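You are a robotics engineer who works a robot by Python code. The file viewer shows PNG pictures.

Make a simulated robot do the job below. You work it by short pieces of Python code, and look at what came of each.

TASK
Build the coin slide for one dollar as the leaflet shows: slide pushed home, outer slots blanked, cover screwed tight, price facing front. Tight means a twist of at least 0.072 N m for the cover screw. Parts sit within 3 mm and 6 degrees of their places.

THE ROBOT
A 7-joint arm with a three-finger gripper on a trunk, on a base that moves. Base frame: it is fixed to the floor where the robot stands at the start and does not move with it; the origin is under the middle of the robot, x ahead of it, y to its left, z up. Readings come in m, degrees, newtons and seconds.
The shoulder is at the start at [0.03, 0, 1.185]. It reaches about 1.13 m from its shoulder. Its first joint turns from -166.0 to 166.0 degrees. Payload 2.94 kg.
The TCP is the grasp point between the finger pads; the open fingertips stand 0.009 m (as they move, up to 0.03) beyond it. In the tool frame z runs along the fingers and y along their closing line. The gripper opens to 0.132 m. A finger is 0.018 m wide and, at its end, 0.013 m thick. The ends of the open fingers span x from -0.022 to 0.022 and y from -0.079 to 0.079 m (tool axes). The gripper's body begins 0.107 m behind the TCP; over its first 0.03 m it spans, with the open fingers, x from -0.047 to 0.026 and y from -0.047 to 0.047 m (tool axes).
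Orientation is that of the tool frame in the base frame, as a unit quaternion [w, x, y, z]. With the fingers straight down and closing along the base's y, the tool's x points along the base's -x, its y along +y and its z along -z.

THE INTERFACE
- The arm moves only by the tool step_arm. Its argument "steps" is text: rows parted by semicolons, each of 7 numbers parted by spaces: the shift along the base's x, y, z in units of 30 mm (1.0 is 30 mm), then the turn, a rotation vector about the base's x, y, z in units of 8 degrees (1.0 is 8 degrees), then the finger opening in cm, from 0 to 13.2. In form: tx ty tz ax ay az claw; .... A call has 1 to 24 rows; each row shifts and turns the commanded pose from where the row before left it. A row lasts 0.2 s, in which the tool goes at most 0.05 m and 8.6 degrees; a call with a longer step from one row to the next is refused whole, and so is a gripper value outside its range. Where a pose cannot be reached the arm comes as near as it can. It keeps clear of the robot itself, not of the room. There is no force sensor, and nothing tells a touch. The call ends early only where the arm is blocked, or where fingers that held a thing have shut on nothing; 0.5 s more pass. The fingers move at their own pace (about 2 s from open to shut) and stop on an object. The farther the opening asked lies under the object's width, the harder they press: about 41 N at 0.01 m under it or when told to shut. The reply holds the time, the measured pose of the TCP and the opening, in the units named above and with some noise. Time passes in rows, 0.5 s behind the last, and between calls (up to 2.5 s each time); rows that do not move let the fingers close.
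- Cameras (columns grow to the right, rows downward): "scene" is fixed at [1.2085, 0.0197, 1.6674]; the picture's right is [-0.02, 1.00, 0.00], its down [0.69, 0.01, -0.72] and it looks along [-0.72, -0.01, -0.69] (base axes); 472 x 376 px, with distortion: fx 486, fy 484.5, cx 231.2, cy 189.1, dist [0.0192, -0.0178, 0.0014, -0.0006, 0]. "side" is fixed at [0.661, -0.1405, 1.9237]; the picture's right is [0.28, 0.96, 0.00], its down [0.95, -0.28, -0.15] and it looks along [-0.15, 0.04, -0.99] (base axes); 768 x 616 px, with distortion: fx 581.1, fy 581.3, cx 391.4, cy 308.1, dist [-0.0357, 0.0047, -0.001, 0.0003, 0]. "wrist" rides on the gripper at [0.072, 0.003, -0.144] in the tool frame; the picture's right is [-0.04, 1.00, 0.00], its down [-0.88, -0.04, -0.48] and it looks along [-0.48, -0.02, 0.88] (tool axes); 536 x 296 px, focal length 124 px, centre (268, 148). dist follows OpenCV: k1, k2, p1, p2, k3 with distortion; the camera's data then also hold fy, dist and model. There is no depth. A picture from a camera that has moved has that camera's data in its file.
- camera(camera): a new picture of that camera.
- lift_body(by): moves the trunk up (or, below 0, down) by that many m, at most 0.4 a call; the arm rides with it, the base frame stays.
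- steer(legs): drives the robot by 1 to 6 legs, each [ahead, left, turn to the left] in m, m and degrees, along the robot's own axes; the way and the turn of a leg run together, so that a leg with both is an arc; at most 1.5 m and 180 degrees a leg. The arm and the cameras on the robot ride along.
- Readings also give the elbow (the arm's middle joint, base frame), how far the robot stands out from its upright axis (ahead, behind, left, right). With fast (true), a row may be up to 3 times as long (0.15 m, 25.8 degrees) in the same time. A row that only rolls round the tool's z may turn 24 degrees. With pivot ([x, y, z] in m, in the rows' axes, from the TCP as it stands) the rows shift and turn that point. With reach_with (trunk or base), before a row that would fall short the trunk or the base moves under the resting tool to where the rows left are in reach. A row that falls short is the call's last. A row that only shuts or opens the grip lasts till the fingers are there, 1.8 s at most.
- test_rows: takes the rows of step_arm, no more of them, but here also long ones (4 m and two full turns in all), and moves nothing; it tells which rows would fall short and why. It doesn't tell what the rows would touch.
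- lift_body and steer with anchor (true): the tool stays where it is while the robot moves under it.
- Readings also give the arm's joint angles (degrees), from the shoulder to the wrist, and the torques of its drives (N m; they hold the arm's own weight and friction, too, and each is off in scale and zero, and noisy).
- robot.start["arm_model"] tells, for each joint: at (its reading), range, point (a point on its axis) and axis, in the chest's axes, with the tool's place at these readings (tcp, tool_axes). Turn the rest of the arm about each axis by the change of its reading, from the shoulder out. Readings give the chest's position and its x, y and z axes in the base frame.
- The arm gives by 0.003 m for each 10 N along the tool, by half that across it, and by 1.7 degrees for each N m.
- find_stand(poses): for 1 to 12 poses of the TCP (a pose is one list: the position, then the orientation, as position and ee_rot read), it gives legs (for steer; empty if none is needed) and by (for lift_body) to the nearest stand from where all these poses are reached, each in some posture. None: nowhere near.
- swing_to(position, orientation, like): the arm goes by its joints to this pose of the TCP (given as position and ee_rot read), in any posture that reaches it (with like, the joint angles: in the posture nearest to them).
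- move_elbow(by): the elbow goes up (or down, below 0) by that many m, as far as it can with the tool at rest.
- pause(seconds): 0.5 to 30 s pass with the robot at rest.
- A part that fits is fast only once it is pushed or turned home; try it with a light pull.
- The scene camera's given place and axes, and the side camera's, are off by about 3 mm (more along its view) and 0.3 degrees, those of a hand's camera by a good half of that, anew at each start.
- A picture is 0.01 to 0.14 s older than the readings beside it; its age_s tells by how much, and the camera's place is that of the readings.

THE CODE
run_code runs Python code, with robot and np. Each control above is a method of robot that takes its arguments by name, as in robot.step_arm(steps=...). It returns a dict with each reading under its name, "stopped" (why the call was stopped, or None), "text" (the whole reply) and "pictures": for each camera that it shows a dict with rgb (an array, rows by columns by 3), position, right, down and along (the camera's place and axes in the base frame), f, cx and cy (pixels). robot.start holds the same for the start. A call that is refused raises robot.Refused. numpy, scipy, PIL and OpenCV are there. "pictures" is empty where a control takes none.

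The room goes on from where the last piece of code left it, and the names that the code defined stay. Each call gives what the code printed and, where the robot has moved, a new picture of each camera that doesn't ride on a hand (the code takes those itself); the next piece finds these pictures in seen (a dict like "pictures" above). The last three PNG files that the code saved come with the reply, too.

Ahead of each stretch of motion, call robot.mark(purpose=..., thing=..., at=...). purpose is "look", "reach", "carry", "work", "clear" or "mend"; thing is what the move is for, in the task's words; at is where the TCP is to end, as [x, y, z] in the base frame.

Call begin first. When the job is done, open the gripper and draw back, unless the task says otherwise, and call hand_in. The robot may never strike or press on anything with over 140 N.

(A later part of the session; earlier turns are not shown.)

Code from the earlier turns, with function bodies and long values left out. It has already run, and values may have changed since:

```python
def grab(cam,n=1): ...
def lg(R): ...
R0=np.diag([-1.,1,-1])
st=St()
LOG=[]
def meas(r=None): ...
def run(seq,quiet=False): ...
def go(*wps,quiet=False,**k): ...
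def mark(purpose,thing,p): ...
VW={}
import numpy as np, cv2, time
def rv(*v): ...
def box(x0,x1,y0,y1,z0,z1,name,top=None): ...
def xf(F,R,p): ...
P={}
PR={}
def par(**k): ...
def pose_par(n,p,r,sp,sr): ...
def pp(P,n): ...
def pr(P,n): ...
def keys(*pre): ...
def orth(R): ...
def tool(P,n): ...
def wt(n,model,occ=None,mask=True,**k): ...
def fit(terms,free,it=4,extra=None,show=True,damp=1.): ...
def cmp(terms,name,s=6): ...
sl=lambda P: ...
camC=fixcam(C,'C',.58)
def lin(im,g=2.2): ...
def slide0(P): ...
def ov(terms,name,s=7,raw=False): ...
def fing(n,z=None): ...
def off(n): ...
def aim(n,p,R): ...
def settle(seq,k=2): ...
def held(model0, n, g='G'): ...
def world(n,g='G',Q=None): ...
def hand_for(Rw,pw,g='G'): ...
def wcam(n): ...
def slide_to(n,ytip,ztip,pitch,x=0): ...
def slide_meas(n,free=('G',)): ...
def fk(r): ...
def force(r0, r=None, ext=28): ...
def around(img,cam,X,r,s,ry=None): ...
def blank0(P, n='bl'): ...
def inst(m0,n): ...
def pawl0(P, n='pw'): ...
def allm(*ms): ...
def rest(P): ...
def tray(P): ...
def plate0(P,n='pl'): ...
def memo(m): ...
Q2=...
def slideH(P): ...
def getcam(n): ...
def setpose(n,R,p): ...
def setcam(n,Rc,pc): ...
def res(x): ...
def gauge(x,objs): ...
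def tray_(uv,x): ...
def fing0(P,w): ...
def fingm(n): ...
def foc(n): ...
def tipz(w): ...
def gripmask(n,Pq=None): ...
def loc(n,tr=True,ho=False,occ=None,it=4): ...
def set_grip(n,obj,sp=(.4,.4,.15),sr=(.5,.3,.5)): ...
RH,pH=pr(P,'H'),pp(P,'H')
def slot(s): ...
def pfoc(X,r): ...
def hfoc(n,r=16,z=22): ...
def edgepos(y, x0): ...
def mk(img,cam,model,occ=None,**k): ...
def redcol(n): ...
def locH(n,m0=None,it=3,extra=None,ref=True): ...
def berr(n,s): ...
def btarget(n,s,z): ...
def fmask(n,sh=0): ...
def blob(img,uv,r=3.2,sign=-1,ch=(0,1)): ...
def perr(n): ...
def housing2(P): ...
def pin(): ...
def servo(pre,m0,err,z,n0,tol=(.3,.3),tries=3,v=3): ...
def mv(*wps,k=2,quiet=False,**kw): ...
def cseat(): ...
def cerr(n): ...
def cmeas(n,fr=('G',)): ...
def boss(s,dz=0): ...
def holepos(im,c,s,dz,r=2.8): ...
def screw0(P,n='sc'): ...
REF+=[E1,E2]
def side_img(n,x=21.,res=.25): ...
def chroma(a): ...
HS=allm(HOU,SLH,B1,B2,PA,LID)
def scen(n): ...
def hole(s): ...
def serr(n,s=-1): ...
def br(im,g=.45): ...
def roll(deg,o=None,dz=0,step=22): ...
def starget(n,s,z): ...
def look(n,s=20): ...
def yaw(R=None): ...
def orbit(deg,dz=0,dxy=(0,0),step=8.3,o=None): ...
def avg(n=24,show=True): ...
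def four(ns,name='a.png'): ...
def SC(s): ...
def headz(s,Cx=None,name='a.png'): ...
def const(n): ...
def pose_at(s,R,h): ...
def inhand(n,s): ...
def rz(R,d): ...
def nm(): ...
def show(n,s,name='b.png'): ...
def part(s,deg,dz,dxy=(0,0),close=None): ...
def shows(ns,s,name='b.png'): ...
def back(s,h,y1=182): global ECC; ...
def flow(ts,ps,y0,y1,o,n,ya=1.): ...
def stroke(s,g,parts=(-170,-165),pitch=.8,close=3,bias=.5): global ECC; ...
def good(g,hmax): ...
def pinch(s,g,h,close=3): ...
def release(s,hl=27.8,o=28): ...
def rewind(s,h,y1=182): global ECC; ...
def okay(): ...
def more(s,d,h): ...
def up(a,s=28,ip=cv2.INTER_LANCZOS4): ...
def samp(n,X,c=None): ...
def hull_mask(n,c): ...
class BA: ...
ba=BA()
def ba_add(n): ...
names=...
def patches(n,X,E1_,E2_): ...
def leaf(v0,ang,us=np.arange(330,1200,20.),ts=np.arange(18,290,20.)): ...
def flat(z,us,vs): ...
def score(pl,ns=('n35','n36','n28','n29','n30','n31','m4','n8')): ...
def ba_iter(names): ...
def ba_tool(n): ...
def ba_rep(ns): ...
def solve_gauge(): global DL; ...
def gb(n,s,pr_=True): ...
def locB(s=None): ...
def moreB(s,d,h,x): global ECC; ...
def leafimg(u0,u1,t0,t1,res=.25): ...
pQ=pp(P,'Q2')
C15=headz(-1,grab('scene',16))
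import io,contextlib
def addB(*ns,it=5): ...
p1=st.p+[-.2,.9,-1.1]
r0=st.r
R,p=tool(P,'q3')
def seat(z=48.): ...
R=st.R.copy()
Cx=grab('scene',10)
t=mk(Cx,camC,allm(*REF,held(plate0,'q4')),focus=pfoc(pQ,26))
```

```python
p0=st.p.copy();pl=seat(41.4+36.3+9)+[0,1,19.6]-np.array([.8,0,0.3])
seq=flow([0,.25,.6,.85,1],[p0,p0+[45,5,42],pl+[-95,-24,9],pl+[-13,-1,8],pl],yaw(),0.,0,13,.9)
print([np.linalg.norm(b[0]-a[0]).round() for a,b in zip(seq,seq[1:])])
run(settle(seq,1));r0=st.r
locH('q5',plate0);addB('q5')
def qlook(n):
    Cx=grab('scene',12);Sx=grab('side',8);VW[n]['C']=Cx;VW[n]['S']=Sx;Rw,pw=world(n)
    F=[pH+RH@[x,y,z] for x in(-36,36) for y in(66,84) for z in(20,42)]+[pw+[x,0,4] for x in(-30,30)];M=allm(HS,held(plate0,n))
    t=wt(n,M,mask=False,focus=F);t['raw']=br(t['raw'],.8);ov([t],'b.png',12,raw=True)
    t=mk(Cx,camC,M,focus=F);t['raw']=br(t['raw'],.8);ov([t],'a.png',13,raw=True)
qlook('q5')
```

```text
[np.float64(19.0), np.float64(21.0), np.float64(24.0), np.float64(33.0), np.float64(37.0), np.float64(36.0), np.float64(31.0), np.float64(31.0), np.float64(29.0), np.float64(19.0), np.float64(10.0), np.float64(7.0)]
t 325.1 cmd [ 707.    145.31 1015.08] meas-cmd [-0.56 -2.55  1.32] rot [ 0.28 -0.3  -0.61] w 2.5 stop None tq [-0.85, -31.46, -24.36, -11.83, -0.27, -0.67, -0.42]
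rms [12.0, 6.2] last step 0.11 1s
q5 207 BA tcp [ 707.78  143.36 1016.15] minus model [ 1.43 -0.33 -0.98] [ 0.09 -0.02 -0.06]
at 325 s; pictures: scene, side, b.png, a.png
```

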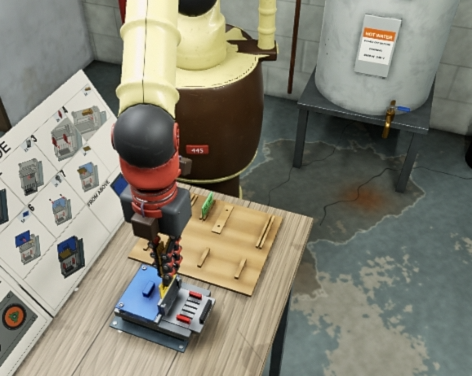

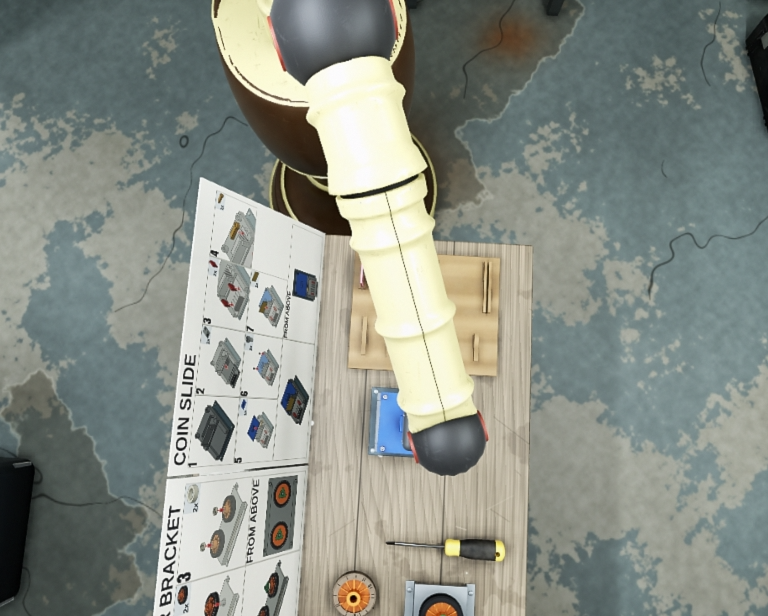

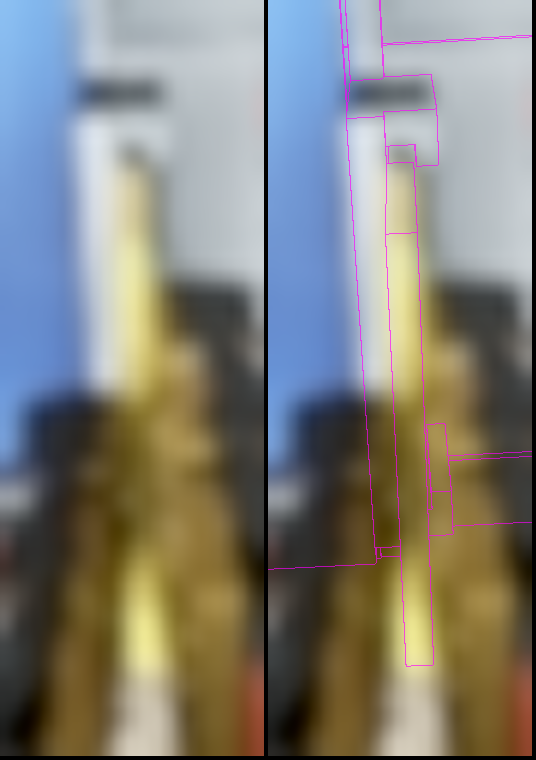

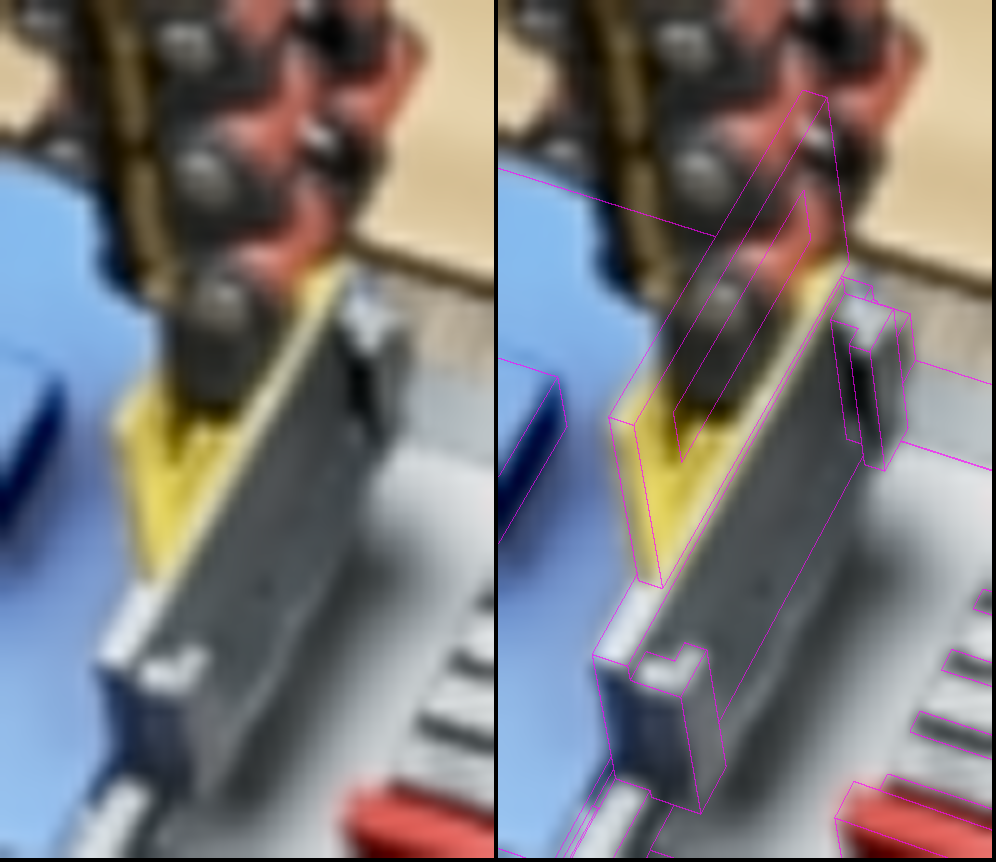

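```python
Psave=dict(P);PRsave=dict(PR)
hn=['n30','n44','n45','n43','n29','l0','n7','n28','n10','n37','n42','q5']
for n in hn: setcam(n,ba.cam[n]['R'].T,ba.cam[n]['p']);assert np.allclose(wcam(n)(P)['R'],ba.cam[n]['R'],atol=1e-6) and np.allclose(wcam(n)(P)['p'],ba.cam[n]['p'],atol=1e-4)
pose_par('K',pH+RH@[0,73.5,38]+[.5,.7,0],(0,0,-.35),1.,(.05,.05,.3))
par(k_ww=(33,1),k_t=(5,.7),k_wh=(3.4,1),k_gi=(28.5,.6),k_s=(4,.6),k_g=(7.3,.7),k_li=(25.3,1),k_lo=(-29,2),k_le=(-26,2))
def holder0(P):
    g=lambda k:P['k_'+k];F=box(-g('ww'),g('ww'),-g('t'),0,-30,g('wh'),'kw')+box(-50,50,-g('t'),0,-38,-26.5,'kb')+box(-g('ww'),g('ww'),0,g('g'),g('lo'),g('le'),'kl')
    for s in(-1,1):
        a,b=sorted([s*g('gi'),s*g('ww')]);F+=box(a,b,0,g('s'),g('le'),0,'kg%d'%s)
        a,b=sorted([s*g('li'),s*g('ww')]);F+=box(a,b,g('s'),g('g'),g('le'),0,'kg%d'%s)
    F+=box(-48.5,48.5,-60,-g('t')-.3,-26,-23,'kc')
    return F
HK=lambda P:xf(holder0(P),pr(P,'K'),pp(P,'K'))
KF=[pH+RH@[x,y,z] for x in(-33,33) for y in(68,81) for z in(30,42)]
hts=[wt(n,HK,[('!h',v) for _,v in held(plate0,n)(P)] if n=='q5' else None,focus=KF,wt=.3) for n in hn]
fit(hts,keys('K')+['k_ww','k_t','k_wh','k_gi','k_s','k_g','k_li','k_le'],5)
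print(pH+RH@[0,73.5,38])
for t in hts:t['raw']=br(t['raw'],.8)
ov(hts,'a.png',6)
```

```text
rms [7.2, 5.8, 7.9, 7.2, 7.8, 7.2, 7.3, 20.6, 35.3, 13.7, 3.1, 7.1] last step 0.11 5s
K_x=708.46(0.08) K_rx=-0.02(0.05) K_y=142.08(0.04) K_ry=-0.00(0.05) K_z=948.60(0.21) K_rz=-0.22(0.06) k_ww=33.01(0.09) k_t=4.97(0.05) k_wh=3.64(0.23) k_gi=28.55(0.14) k_s=4.42(0.15) k_g=7.31(0.10) k_li=25.39(0.13) k_le=-22.18(0.56)
[707.8402 142.2038 947.0807]
at 325 s; pictures: a.png
```

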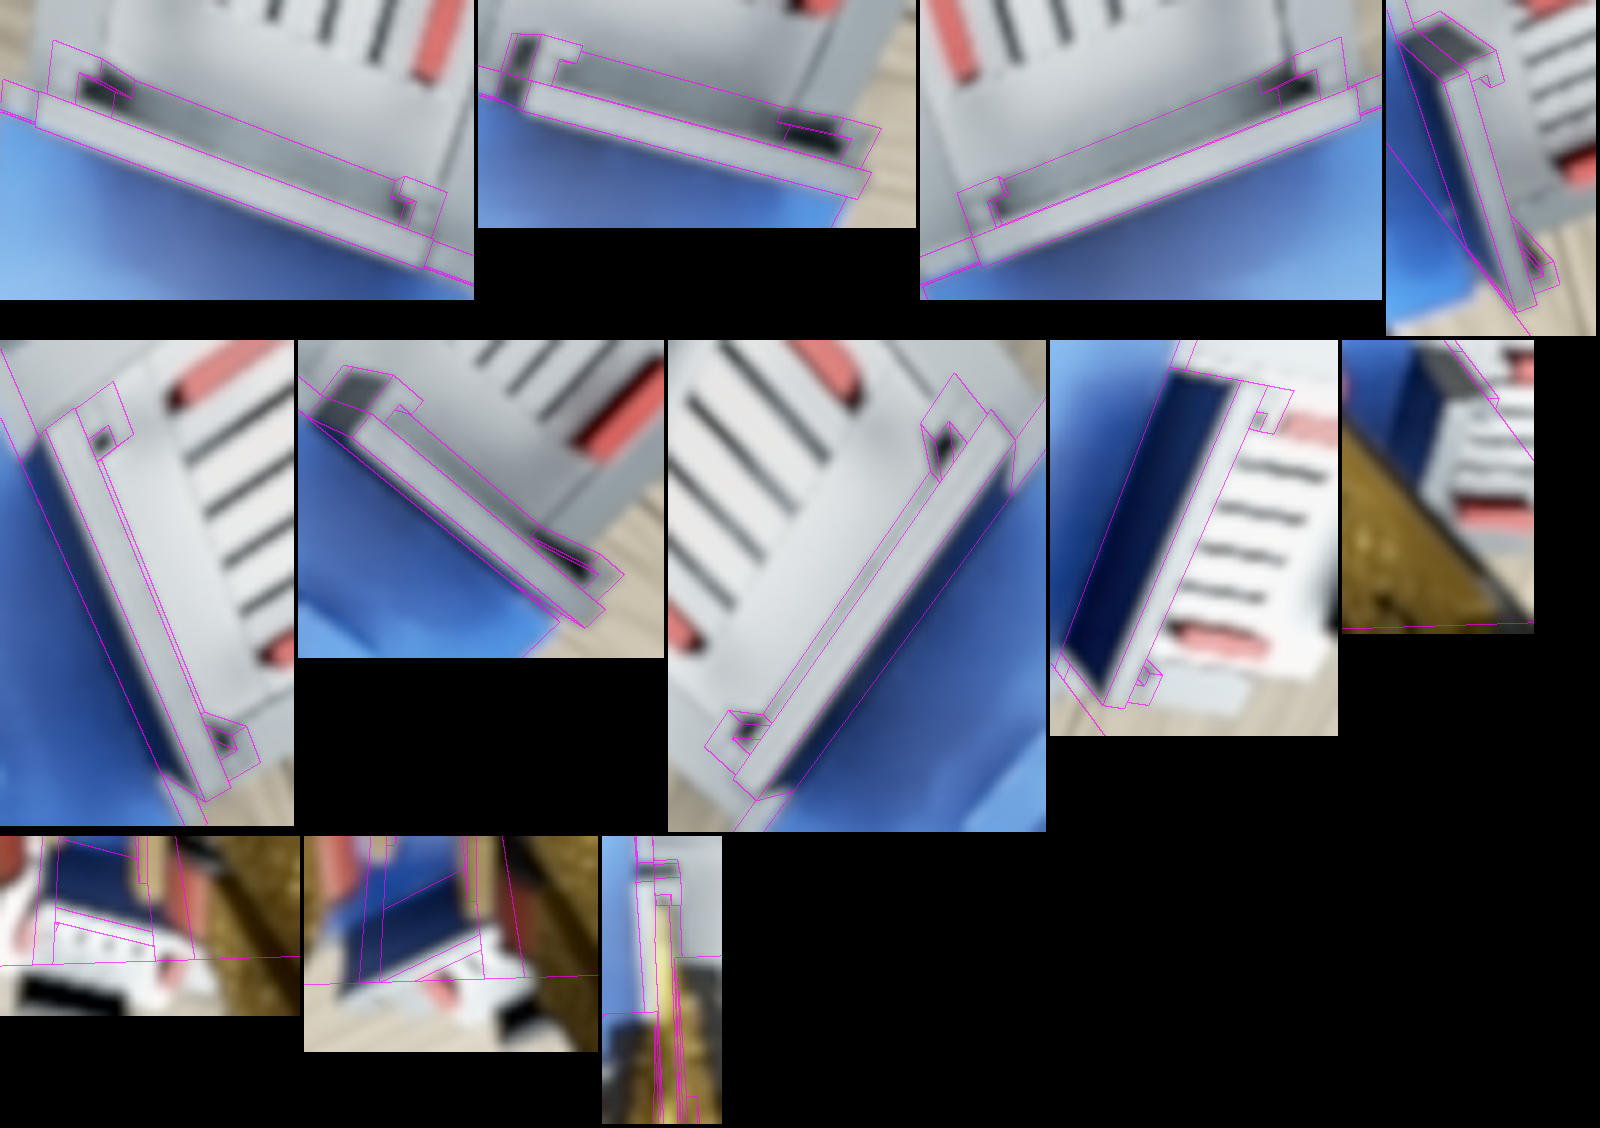

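```python
d0=pp(P,'K')-(pH+RH@[0,73.5,38]);par(O_x=(d0[0],1),O_y=(d0[1],1),O_z=(d0[2],1))
def camO(P):
    c=dict(camC(P));c['p']=c['p']+[P['O_x'],P['O_y'],P['O_z']];return c
tC=mk(C15,camO,HK,focus=KF,wt=.3);fit(hts[:8]+[tC],['O_x','O_y','O_z']+keys('K')+['k_ww','k_t','k_wh','k_gi','k_s','k_g','k_li','k_le'],4)
par(q_l=(28,.15),q_w=(1.5,.1),q_h=(36,.2));par(G_x=(.2,.7),G_y=(-.12,.15),G_z=(-19.4,.7),G_rx=(0,1.5),G_ry=(-.1,.25),G_rz=(0,.3))
def fm(n):
    R,p=tool(P,n);h=1.6
    F=box(-9.5,9.5,-h-15,-h,-30,25,'!f1')+box(-23.5,23.5,h,h+15,-30,25.5,'!f2')+box(-24,24,h,h+21,-60,12,'!f2')
    return xf(F,R,p)
def qterms(n):
    Rw,pw=world(n);F=[pw+Rw@[x,y,z] for x in(-29,29) for y in(-2,2) for z in(-37,1)];M=allm(HK,held(plate0,n))
    R,p=tool(P,n);mid=xf(box(-20,14,-3,3,0,1,'!m'),R,p+R@[10,0,0])
    return [wt(n,M,fm(n)+mid,mask=False,focus=F,wt=.3),mk(VW[n]['C'],camO,M,fm(n),focus=F,wt=.3)]
def qerr(n):
    Rw,pw=world(n);RK=pr(P,'K');e=RK.T@(pw+Rw@[0,0,-P['q_h']]-pp(P,'K'))-[0,P['k_s']/2,0];a=lg(RK.T@Rw)
    print(n,'plate bottom vs slot mouth',e.round(2),'rot',a.round(2),'off',off(n)[0].round(2),'w',VW[n]['w']);return e,a
qt=qterms('q5');fit(qt,keys('G')+['q_l','q_w','q_h'],5);qerr('q5')
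for t in qt+[tC]:t['raw']=br(t['raw'],.8)
ov(qt+[tC],'a.png',12)
```

```text
rms [7.3, 5.7, 7.9, 7.1, 7.7, 7.0, 7.5, 20.7, 11.7] last step 0.11 4s
O_x=0.59(0.43) O_y=-0.27(0.27) O_z=1.05(0.68) K_x=708.45(0.08) K_rx=-0.04(0.05) K_y=142.02(0.04) K_ry=0.01(0.05) K_z=948.70(0.21) K_rz=-0.24(0.06) k_ww=32.96(0.09) k_t=4.92(0.05) k_wh=3.52(0.22) k_gi=28.60(0.14) k_s=4.46(0.14) k_g=7.34(0.09) k_li=25.37(0.12) k_le=-21.99(0.54)
rms [5.7, 9.3] last step 0.20 1s
G_x=0.21(0.46) G_rx=-1.02(0.75) G_y=-0.14(0.14) G_ry=-0.12(0.25) G_z=-18.92(0.60) G_rz=-0.01(0.28) q_l=27.95(0.15) q_w=1.51(0.10) q_h=35.96(0.20)
q5 plate bottom vs slot mouth [-0.16 -1.25 12.57] rot [-0.53 -0.36 -0.58] off [ 0.78 -1.95  1.07] w 2.5
at 325 s; pictures: a.png
```

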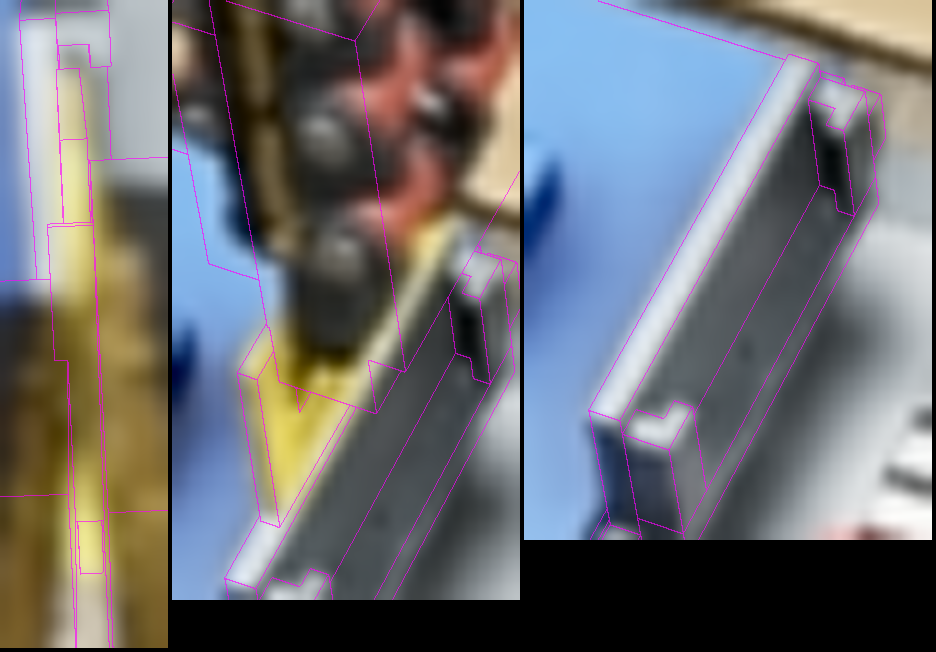

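```python
def qmove(e,a,tgt,ga=1.,gxy=1.,step=3,k=1):
    dR=rv(-np.array(a)*ga);piv=st.p+st.R@[0,0,55.];d=np.array(tgt)-e;d[:2]*=gxy
    mv((piv+d+dR@(st.p-piv),dR@st.R,None,step),k=k)
qn=['q5']
def qmeas(n,refit=True):
    locH(n,plate0,it=2);addB(n,it=4);setcam(n,ba.cam[n]['R'].T,ba.cam[n]['p']);VW[n]['C']=grab('scene',12)
    # keep the holder in the same frame as the adjusted views
    sh=np.mean([ba.cam[m]['p']-wcam(m)(P)['p'] for m in hn[:8]+['q5']],0)
    setcam(n,ba.cam[n]['R'].T,ba.cam[n]['p']-sh);print('gauge',sh.round(2))
    qt=qterms(n)
    if refit: qn.append(n);fit(sum((qterms(m) for m in qn),[]),keys('G'),3)
    for t in qt:t['raw']=br(t['raw'],.8)
    ov(qt,'a.png',12,raw=True);print('force',force(r0));return qerr(n)
e,a=qerr('q5');qmove(e,a,[0,.1,5.6],ga=.85)
e,a=qmeas('q6')
```

```text
q5 plate bottom vs slot mouth [-0.16 -1.25 12.57] rot [-0.53 -0.36 -0.58] off [ 0.78 -1.95  1.07] w 2.5
t 326.0 cmd [ 707.46  146.24 1008.11] meas-cmd [ 0.94 -0.88  0.49] rot [ 0.19  0.03 -0.63] w 2.5 stop None tq [-0.94, -31.91, -25.26, -11.94, -0.25, -0.66, -0.47]
rms [14.7, 7.1] last step 0.20 0s
q6 211 BA tcp [ 709.25  144.35 1010.29] minus model [ 0.35 -0.61  0.2 ] [ 0.16 -0.11 -0.16]
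gauge [-0.01  0.04 -0.01]
rms [5.7, 9.4, 7.0, 10.2] last step 0.12 0s
G_x=0.20(0.38) G_rx=-0.83(0.47) G_y=-0.13(0.14) G_ry=-0.11(0.24) G_z=-18.56(0.53) G_rz=-0.13(0.26)
force [ 0.1 -0.1 -0.9]
q6 plate bottom vs slot mouth [0.81 0.25 7.08] rot [ 0.1   0.16 -0.22] off [ 1.8  -1.92  2.19] w 2.5
at 326 s; pictures: scene, side, a.png
```

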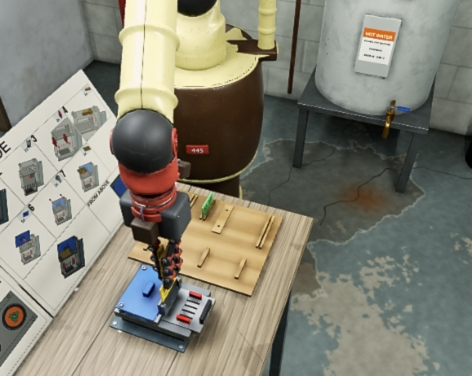

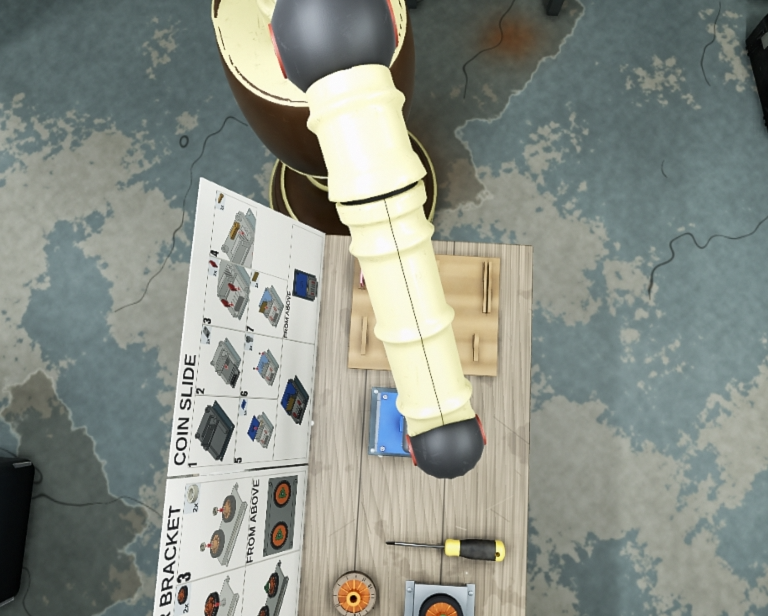

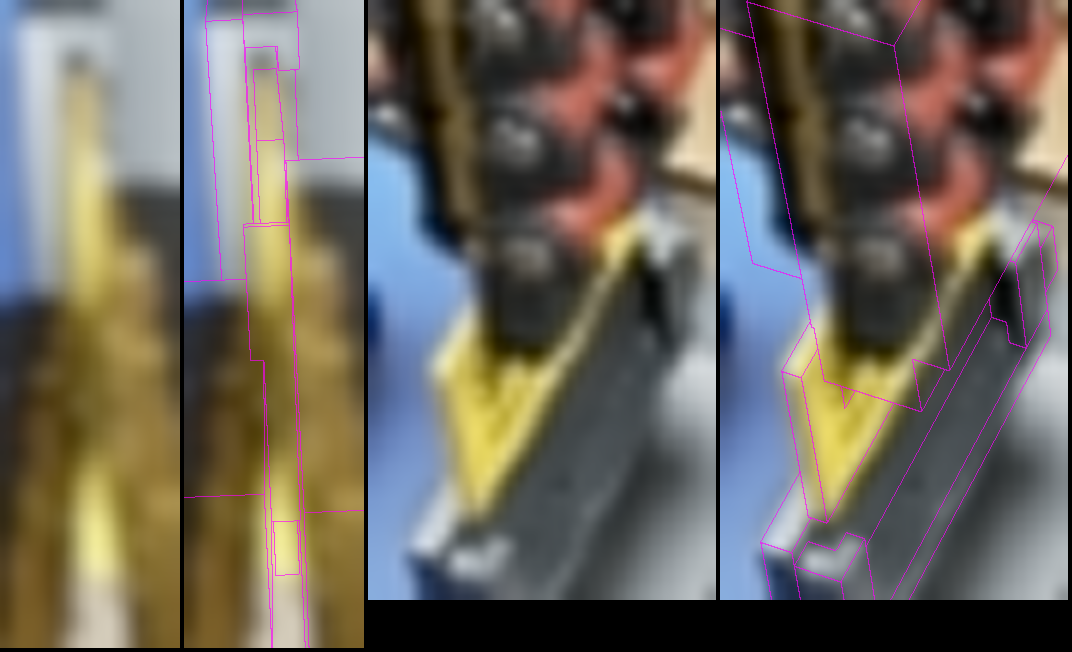

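```python
qmove(e,a*0,[0,.1,1.9],gxy=.8,step=2)
e,a=qmeas('q7')
```

```text
t 326.9 cmd [ 706.82  146.12 1002.92] meas-cmd [ 0.97 -2.04  2.48] rot [ 0.19  0.03 -0.63] w 2.5 stop None tq [-1.05, -31.37, -24.54, -12.32, -0.17, -0.61, -0.45]
rms [14.9, 6.4] last step 0.21 1s
q7 217 BA tcp [ 708.42  144.04 1005.06] minus model [ 0.59 -0.32 -0.28] [ 0.23  0.01 -0.02]
gauge [-0.02  0.08 -0.01]
rms [5.8, 9.3, 7.0, 9.6, 10.1, 11.6] last step 0.09 1s
G_x=0.13(0.33) G_rx=-0.74(0.44) G_y=-0.15(0.13) G_ry=-0.11(0.24) G_z=-18.32(0.51) G_rz=-0.10(0.25)
force [ 0.3 -0.3 -0.5]
q7 plate bottom vs slot mouth [-0.16 -0.08  2.09] rot [ 0.17  0.25 -0.22] off [ 1.62 -2.16  2.15] w 2.5
at 327 s; pictures: scene, side, a.png
```

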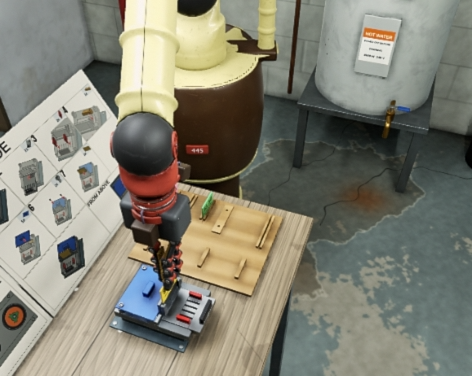

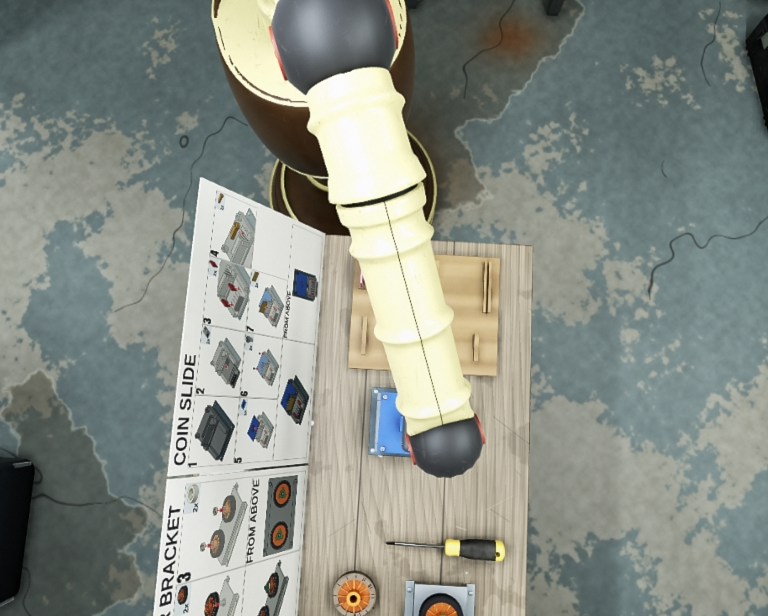

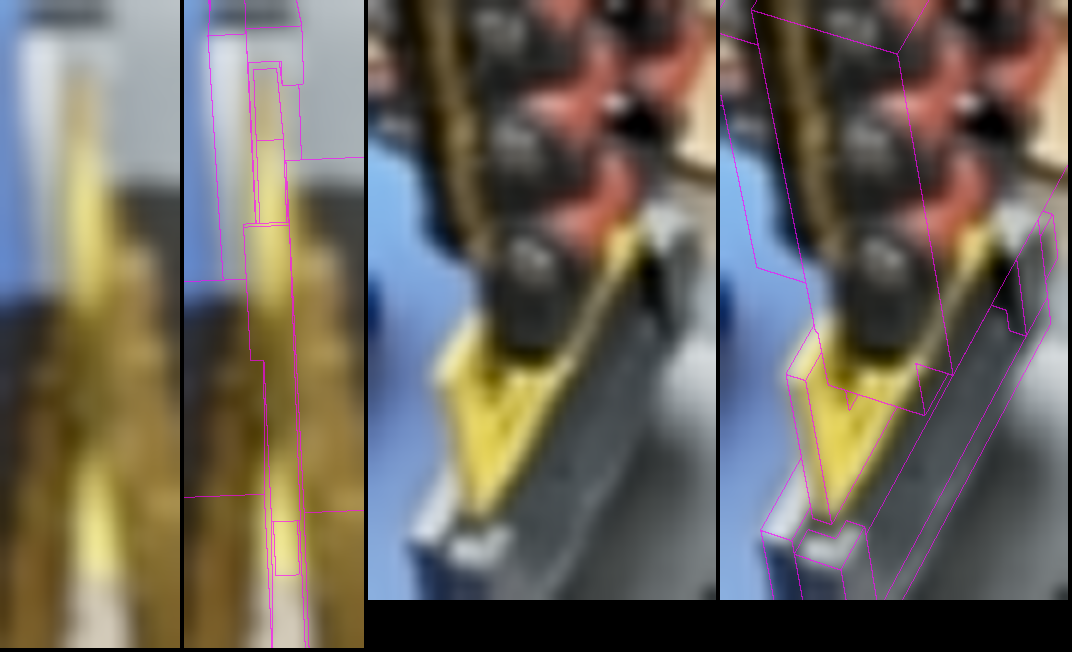

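```python
r0=st.r
go((st.p+[0,0,-5.2],None,None,1.3))
e,a=qmeas('q8',refit=False)
```

```text
t 327.9 cmd [706.82 146.12 997.72] meas-cmd [ 0.91 -0.05  4.28] rot [ 0.46 -0.15 -0.63] w 2.5 stop None tq [-0.51, -27.54, -22.13, -10.88, -0.29, -0.93, -0.33]
rms [14.7, 6.5] last step 0.09 1s
q8 219 BA tcp [ 708.75  145.3  1002.23] minus model [ 0.9  -0.74 -0.77] [ 0.12 -0.07 -0.16]
gauge [-0.04  0.09 -0.  ]
force [-1.2  0.1  5.3]
q8 plate bottom vs slot mouth [ 0.42  1.23 -0.75] rot [ 0.23 -0.02 -0.23] off [ 1.96 -0.9   4.5 ] w 2.5
at 328 s; pictures: scene, side, a.png
```

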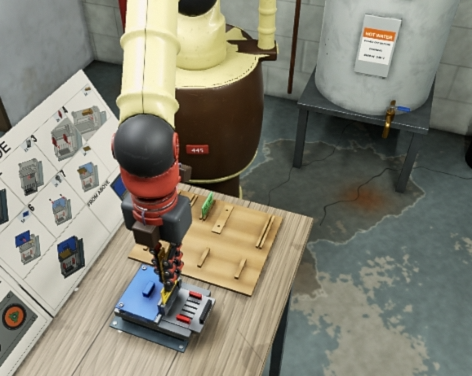

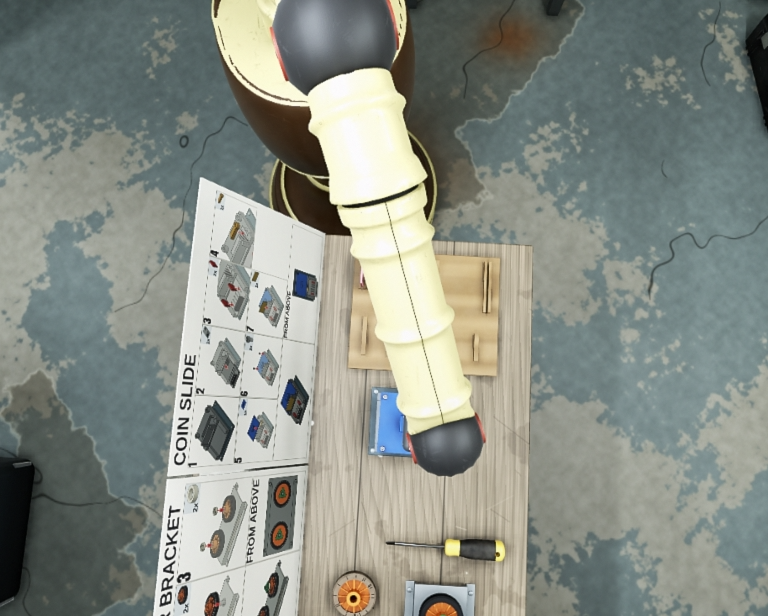

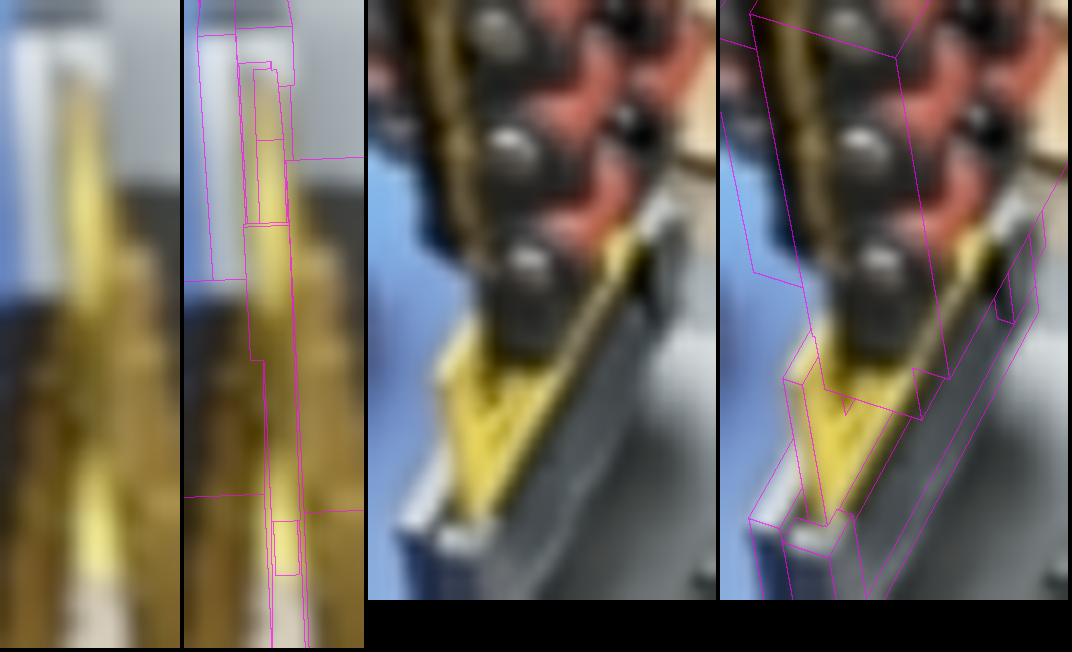

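```python
mark('mend','price plate',seat()+[0,0,19.6])
p0=st.p.copy();R=st.R.copy()
run([(p0+[0,-.4,2.6],R,0),(p0+[-.3,-1.9,2.6],R,0),(p0+[-.3,-1.9,2.6],R,0)])
e,a=qmeas('q9',refit=False)
```

```text
t 329.1 cmd [ 706.52  144.22 1000.32] meas-cmd [ 0.54 -0.49  1.38] rot [ 0.19  0.03 -0.63] w 2.5 stop None tq [-1.87, -31.12, -25.25, -12.81, -0.29, -0.47, -0.36]
rms [13.8, 6.0] last step 0.13 1s
q9 220 BA tcp [ 708.21  143.55 1000.99] minus model [ 1.31 -0.6  -1.07] [ 0.09 -0.02 -0.13]
gauge [-0.06  0.1   0.01]
force [ 0.3  0.3 -0.9]
q9 plate bottom vs slot mouth [-0.34 -0.56 -2.  ] rot [ 0.2   0.25 -0.21] off [ 1.75 -0.77  0.65] w 2.5
at 329 s; pictures: scene, side, a.png
```

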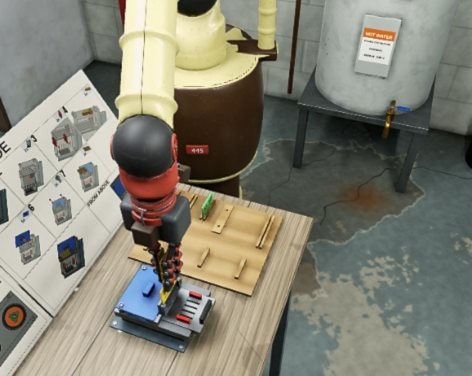

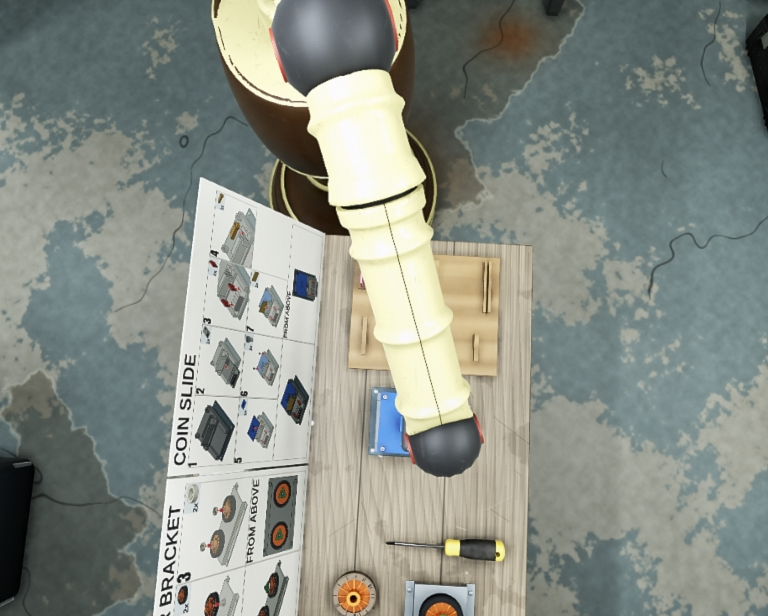

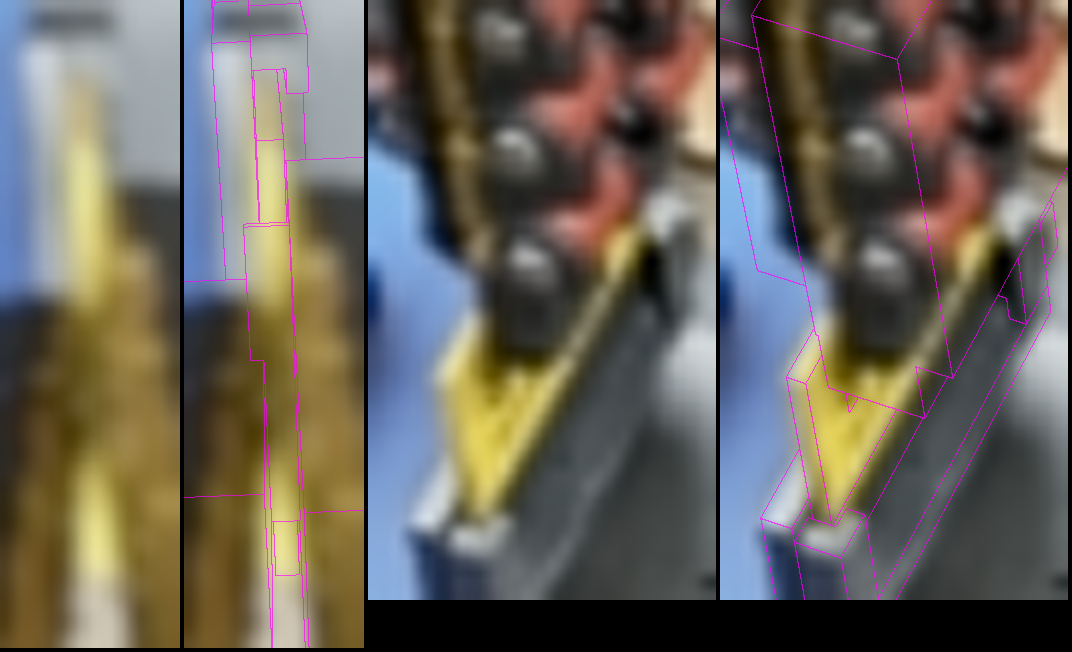

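```python
mark('carry','price plate',seat()+[0,0,19.6])
go((st.p+[.1,.2,-3],None,None,1.5),(st.p+[.2,.4,-19],None,None,3.2),blend=False)
e,a=qmeas('q10',refit=False)
```

```text
t 331.3 cmd [706.72 144.62 981.32] meas-cmd [ 0.06 -0.68  0.98] rot [ 0.3   0.05 -0.75] w 2.5 stop None tq [-0.81, -30.06, -23.42, -11.48, -0.46, -0.05, -0.27]
rms [14.9, 6.3] last step 0.12 1s
q10 200 BA tcp [707.88 143.8  983.16] minus model [ 0.55 -0.6  -0.18] [ 0.12 -0.08 -0.2 ]
gauge [-0.06  0.11  0.02]
force [1.4 1.6 0.7]
q10 plate bottom vs slot mouth [ -0.5   -0.29 -19.84] rot [ 0.22  0.07 -0.19] off [ 1.21 -0.93  1.81] w 2.5
at 331 s; pictures: scene, side, a.png
```

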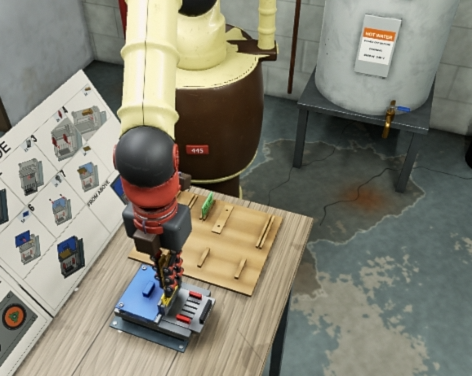

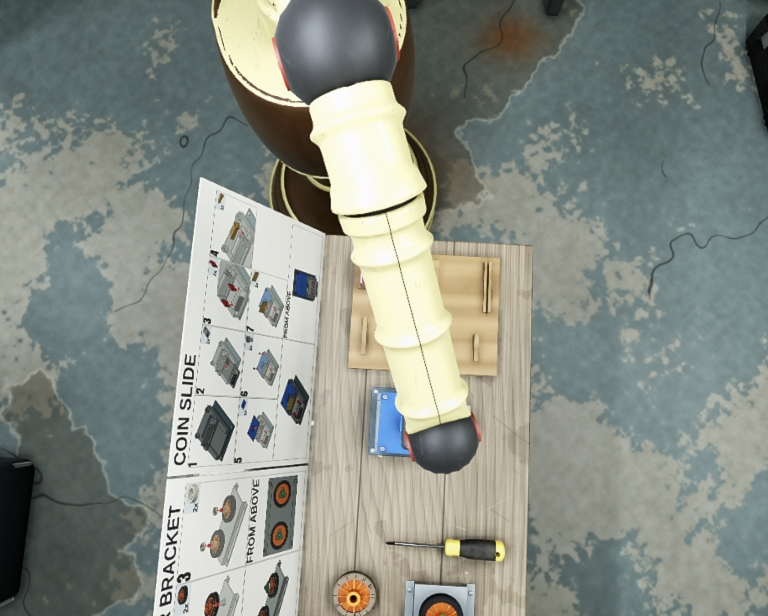

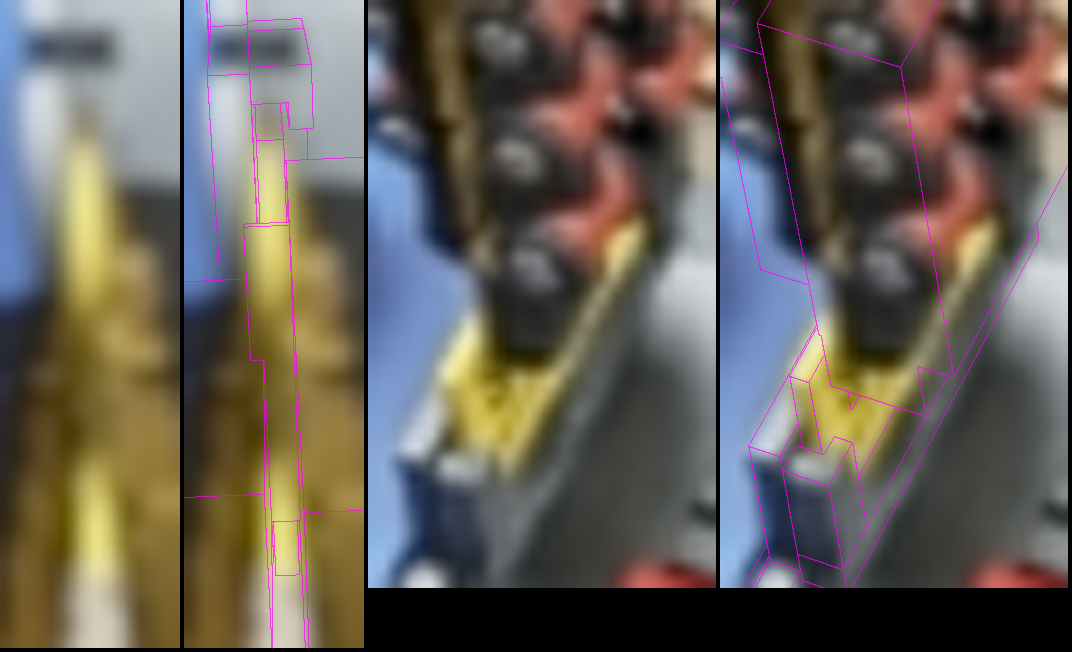

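```python
mark('work','price plate',seat()+[0,0,19.6])
go((st.p+[.5,.4,-11],None,None,2.2))
e,a=qmeas('q11',refit=False);print('depth',1002.23-tool(P,'q11')[1][2])
```

```text
t 332.6 cmd [707.22 145.02 970.32] meas-cmd [ 1.24 -1.34  7.38] rot [ 0.32 -0.06 -0.75] w 2.5 stop None tq [-0.92, -24.52, -20.61, -10.16, -0.35, -1.54, -0.4]
rms [14.9, 6.7] last step 0.29 1s
q11 195 BA tcp [708.73 144.11 978.39] minus model [ 0.26 -0.16 -0.43] [ 0.07  0.03 -0.1 ]
gauge [-0.07  0.13  0.02]
force [-3.2 -0.6  9.9]
q11 plate bottom vs slot mouth [  0.44  -0.08 -24.61] rot [ 0.13 -0.   -0.26] off [ 1.59 -1.04  8.05] w 2.5
depth 23.858279917208165
at 333 s; pictures: scene, side, a.png
```

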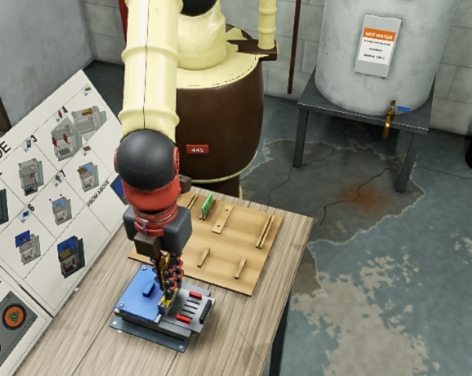

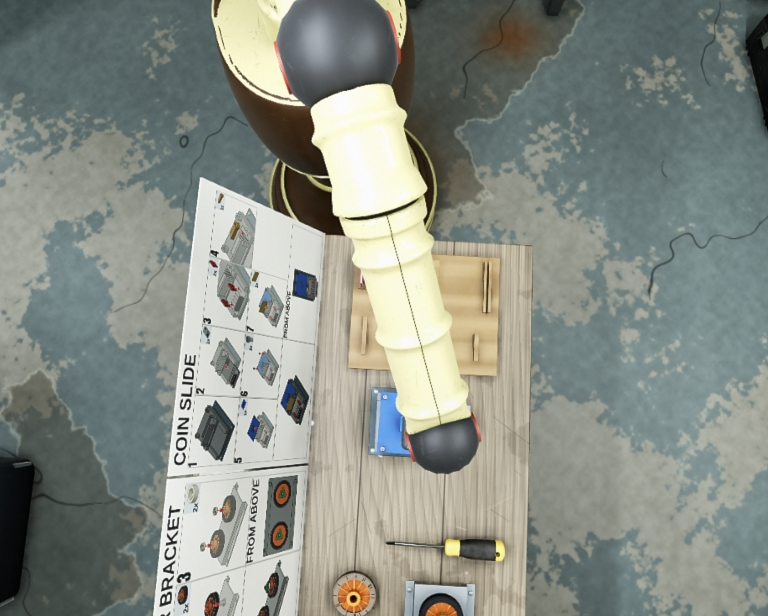

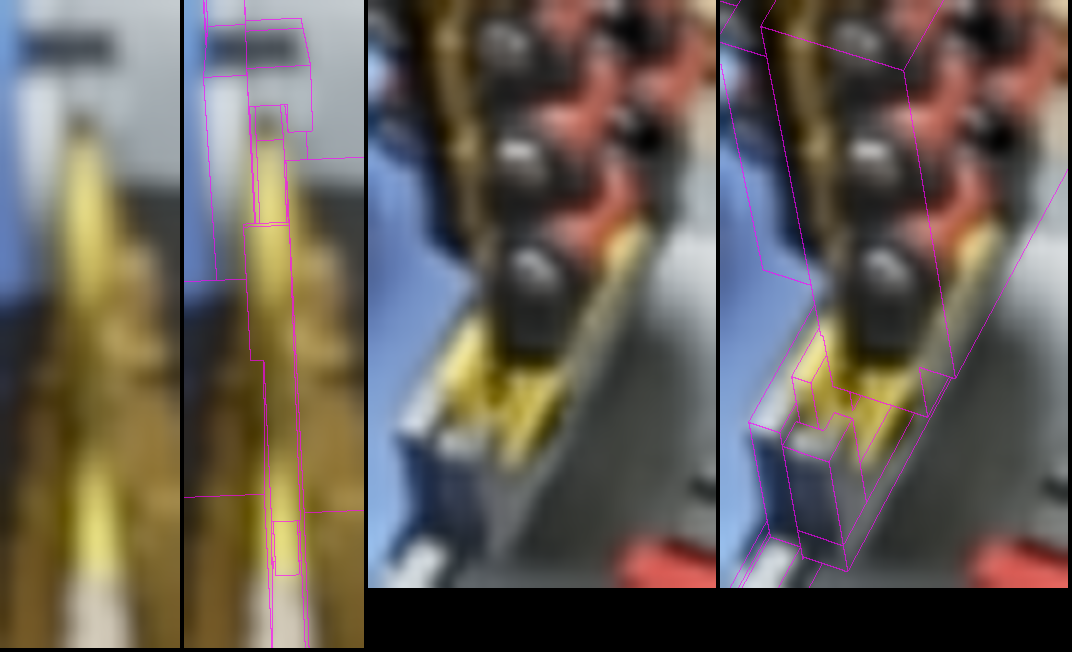

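```python
pin_=st.p.copy()
go((st.p+[-.3,0,8.8],None,None,3))
e,a=qmeas('q12',refit=False);print('depth',1002.23-tool(P,'q12')[1][2])
for L in LOG:
    r=L[3]
    if r['t']<114 and L[0][2]<957 and L[0][0]>640: print(r['t'],L[0].round(1),(meas(r)[0]-L[0]).round(1),L[2],r['gripper_width'],r['joint torques'][:3])
```

```text
t 333.7 cmd [706.92 145.02 979.12] meas-cmd [ 0.83 -0.53  1.68] rot [ 0.42  0.07 -0.63] w 2.5 stop None tq [-1.51, -32.1, -24.44, -11.52, -0.45, -0.48, -0.3]
rms [14.4, 6.0] last step 0.19 1s
q12 204 BA tcp [708.86 143.96 979.86] minus model [ 0.77 -0.5  -1.01] [ 0.09  0.03 -0.15]
gauge [-0.1   0.15  0.03]
force [ 0.2  0.9 -0.2]
q12 plate bottom vs slot mouth [  0.32  -0.23 -23.15] rot [ 0.15  0.28 -0.19] off [ 2.04 -1.21  0.7 ] w 2.5
depth 22.40235233726412
16.8 [710.1 335.9 938.8] [-0.6  2.5  0.9] 0 0.0078 [-0.69, -36.15, -26.35]
18.1 [710.2 316.9 938.3] [-1.4  8.6  3.6] 0 0.0078 [10.58, -31.51, -21.82]
19.4 [710.2 315.9 942.3] [-0.7  9.   4.8] 0 0.0078 [10.84, -31.86, -21.49]
20.5 [710.2 328.9 943.3] [-1.5  1.2  0.9] 0 0.0078 [-0.34, -36.02, -26.64]
21.8 [710.3 319.6 942.6] [-2.1  1.5 -0.5] 0 0.0078 [-0.97, -34.74, -26.14]
23.3 [711.1 279.8 938.3] [-1.8  0.6  1.4] 0 0.0078 [-0.41, -34.89, -26.66]
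24.6 [710.2 259.  936.9] [-2.7  1.7  1.8] 0 0.0078 [-0.5, -31.48, -24.39]
25.6 [710.4 238.2 936.6] [-0.7  1.1  1.9] 0 0.0078 [-0.33, -32.13, -24.25]
26.7 [710.5 211.2 936.4] [-1.6  1.2  2.2] 0 0.0078 [1.82, -30.74, -23.54]
27.6 [710.5 205.2 936.9] [-1.3  6.8  1.9] 0 0.0078 [11.18, -31.63, -23.15]
28.8 [710.5 209.7 937.9] [-0.3  0.2  1.1] 24 0.0238 [-1.27, -32.1, -24.4]
38.8 [684.4 179.2 951.2] [-1.2  1.6  2. ] 0 0.006 [-0.57, -30.14, -23.98]
39.9 [682.2 179.3 947.2] [ 0.5 -0.2  2.4] 0 0.006 [-0.26, -30.14, -23.77]
40.8 [682.7 180.  946.3] [0.3 1.9 2.8] 0 0.006 [-0.49, -29.46, -23.55]
41.9 [683.1 179.6 941.9] [-2.3  1.2  2.2] 0 0.006 [0.24, -29.17, -23.65]
43.1 [683.1 180.3 935.9] [-1.3  0.2  2.4] 0 0.006 [0.32, -29.3, -23.69]
43.7 [683.1 180.3 932.4] [-1.1 -0.1  3. ] 0 0.006 [-0.05, -28.42, -22.81]
44.4 [683.1 180.3 928.4] [-1.2  0.   6.9] 0 0.006 [0.0, -25.47, -20.28]
45.1 [683.1 180.3 921.4] [-0.8  0.2 13.7] 0 0.006 [-1.48, -17.91, -13.17]
46.4 [683.1 180.3 936.2] [-0.8  1.2  1.1] 0 0.006 [-1.5, -29.74, -23.48]
47.7 [683.1 179.9 932. ] [-2.6  1.3  2.6] 18 0.0173 [-0.64, -27.84, -21.84]
58.5 [734.5 177.2 950. ] [-3.  -0.   2.5] 0 0.0061 [-0.9, -31.55, -24.2]
59.4 [736.2 179.1 947.6] [-2.1 -0.1  0.6] 0 0.0061 [-0.3, -32.84, -24.24]
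60.1 [735.5 179.1 948.2] [-1.6  0.1  0.2] 0 0.0061 [-0.68, -31.79, -25.46]
61.2 [735.3 179.1 943.2] [-0.5 -0.6  5.8] 0 0.0061 [-1.03, -28.85, -22.25]
62.5 [733.8 179.1 945. ] [ 0.9 -0.5  4. ] 0 0.0061 [-0.78, -30.27, -22.84]
63.6 [732.6 179.1 945.4] [ 0.5 -0.3  0.4] 0 0.0061 [-1.56, -32.37, -22.97]
65.1 [733.6 179.1 931. ] [-0.2 -0.1  4.7] 0 0.0061 [-1.29, -27.21, -20.74]
66.2 [734.  179.1 933.8] [-1.1 -0.4  0.1] 18 0.0179 [-1.59, -30.37, -23.82]
85.5 [679.  104.9 951.3] [ 0.   3.  -0.9] 0 0.0108 [-1.67, -30.92, -24.35]
86.2 [677.8 104.1 950.4] [ 1.5  2.5 -1.7] 0 0.0108 [-1.77, -29.94, -24.54]
87.3 [677.8 104.  946.6] [ 1.3  2.7 -2.6] 0 0.0108 [-1.46, -29.8, -21.84]
88.7 [678.6 104.2 936.1] [0.6 2.5 1.4] 0 0.0108 [-1.11, -26.62, -20.09]
90.0 [678.6 104.2 938.7] [-0.4  3.5 -1.5] 15 0.014 [-1.61, -31.23, -23.8]
103.9 [709.5  98.1 954.5] [ 1.   3.6 -3.1] 0 0.0119 [-0.69, -32.3, -24.88]
104.7 [708.9  97.1 954.2] [-0.4  3.  -2.6] 0 0.0119 [-1.75, -31.29, -24.76]
105.8 [709.2  97.6 950.9] [0.8 3.4 0.5] 0 0.0119 [-0.74, -29.84, -22.15]
106.9 [708.6  98.2 952.3] [ 1.1  2.7 -2.4] 0 0.0119 [-1.88, -31.21, -23.77]
107.8 [708.1  98.2 952.4] [ 1.6  4.3 -1.7] 0 0.0119 [-1.69, -30.86, -24.06]
108.7 [708.2  97.6 952.3] [ 1.5  4.9 -1.6] 0 0.0119 [-1.05, -30.93, -23.99]
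109.8 [708.5  96.8 952.3] [ 0.8  3.6 -1.9] 0 0.0119 [-1.44, -31.91, -24.51]
110.9 [709.1  97.1 952.2] [ 0.9  3.8 -2.1] 0 0.0119 [-2.12, -31.87, -23.7]
111.8 [709.2  97.5 952. ] [ 1.1  2.5 -1. ] 0 0.0119 [-1.39, -29.91, -23.12]
112.7 [708.8  97.6 952.3] [ 0.5  4.1 -1.7] 0 0.0119 [-0.91, -30.94, -23.87]
113.5 [708.8  97.6 952.3] [ 0.3  4.  -1.9] 17 0.0176 [-0.44, -31.47, -24.55]
at 334 s; pictures: scene, side, a.png
```

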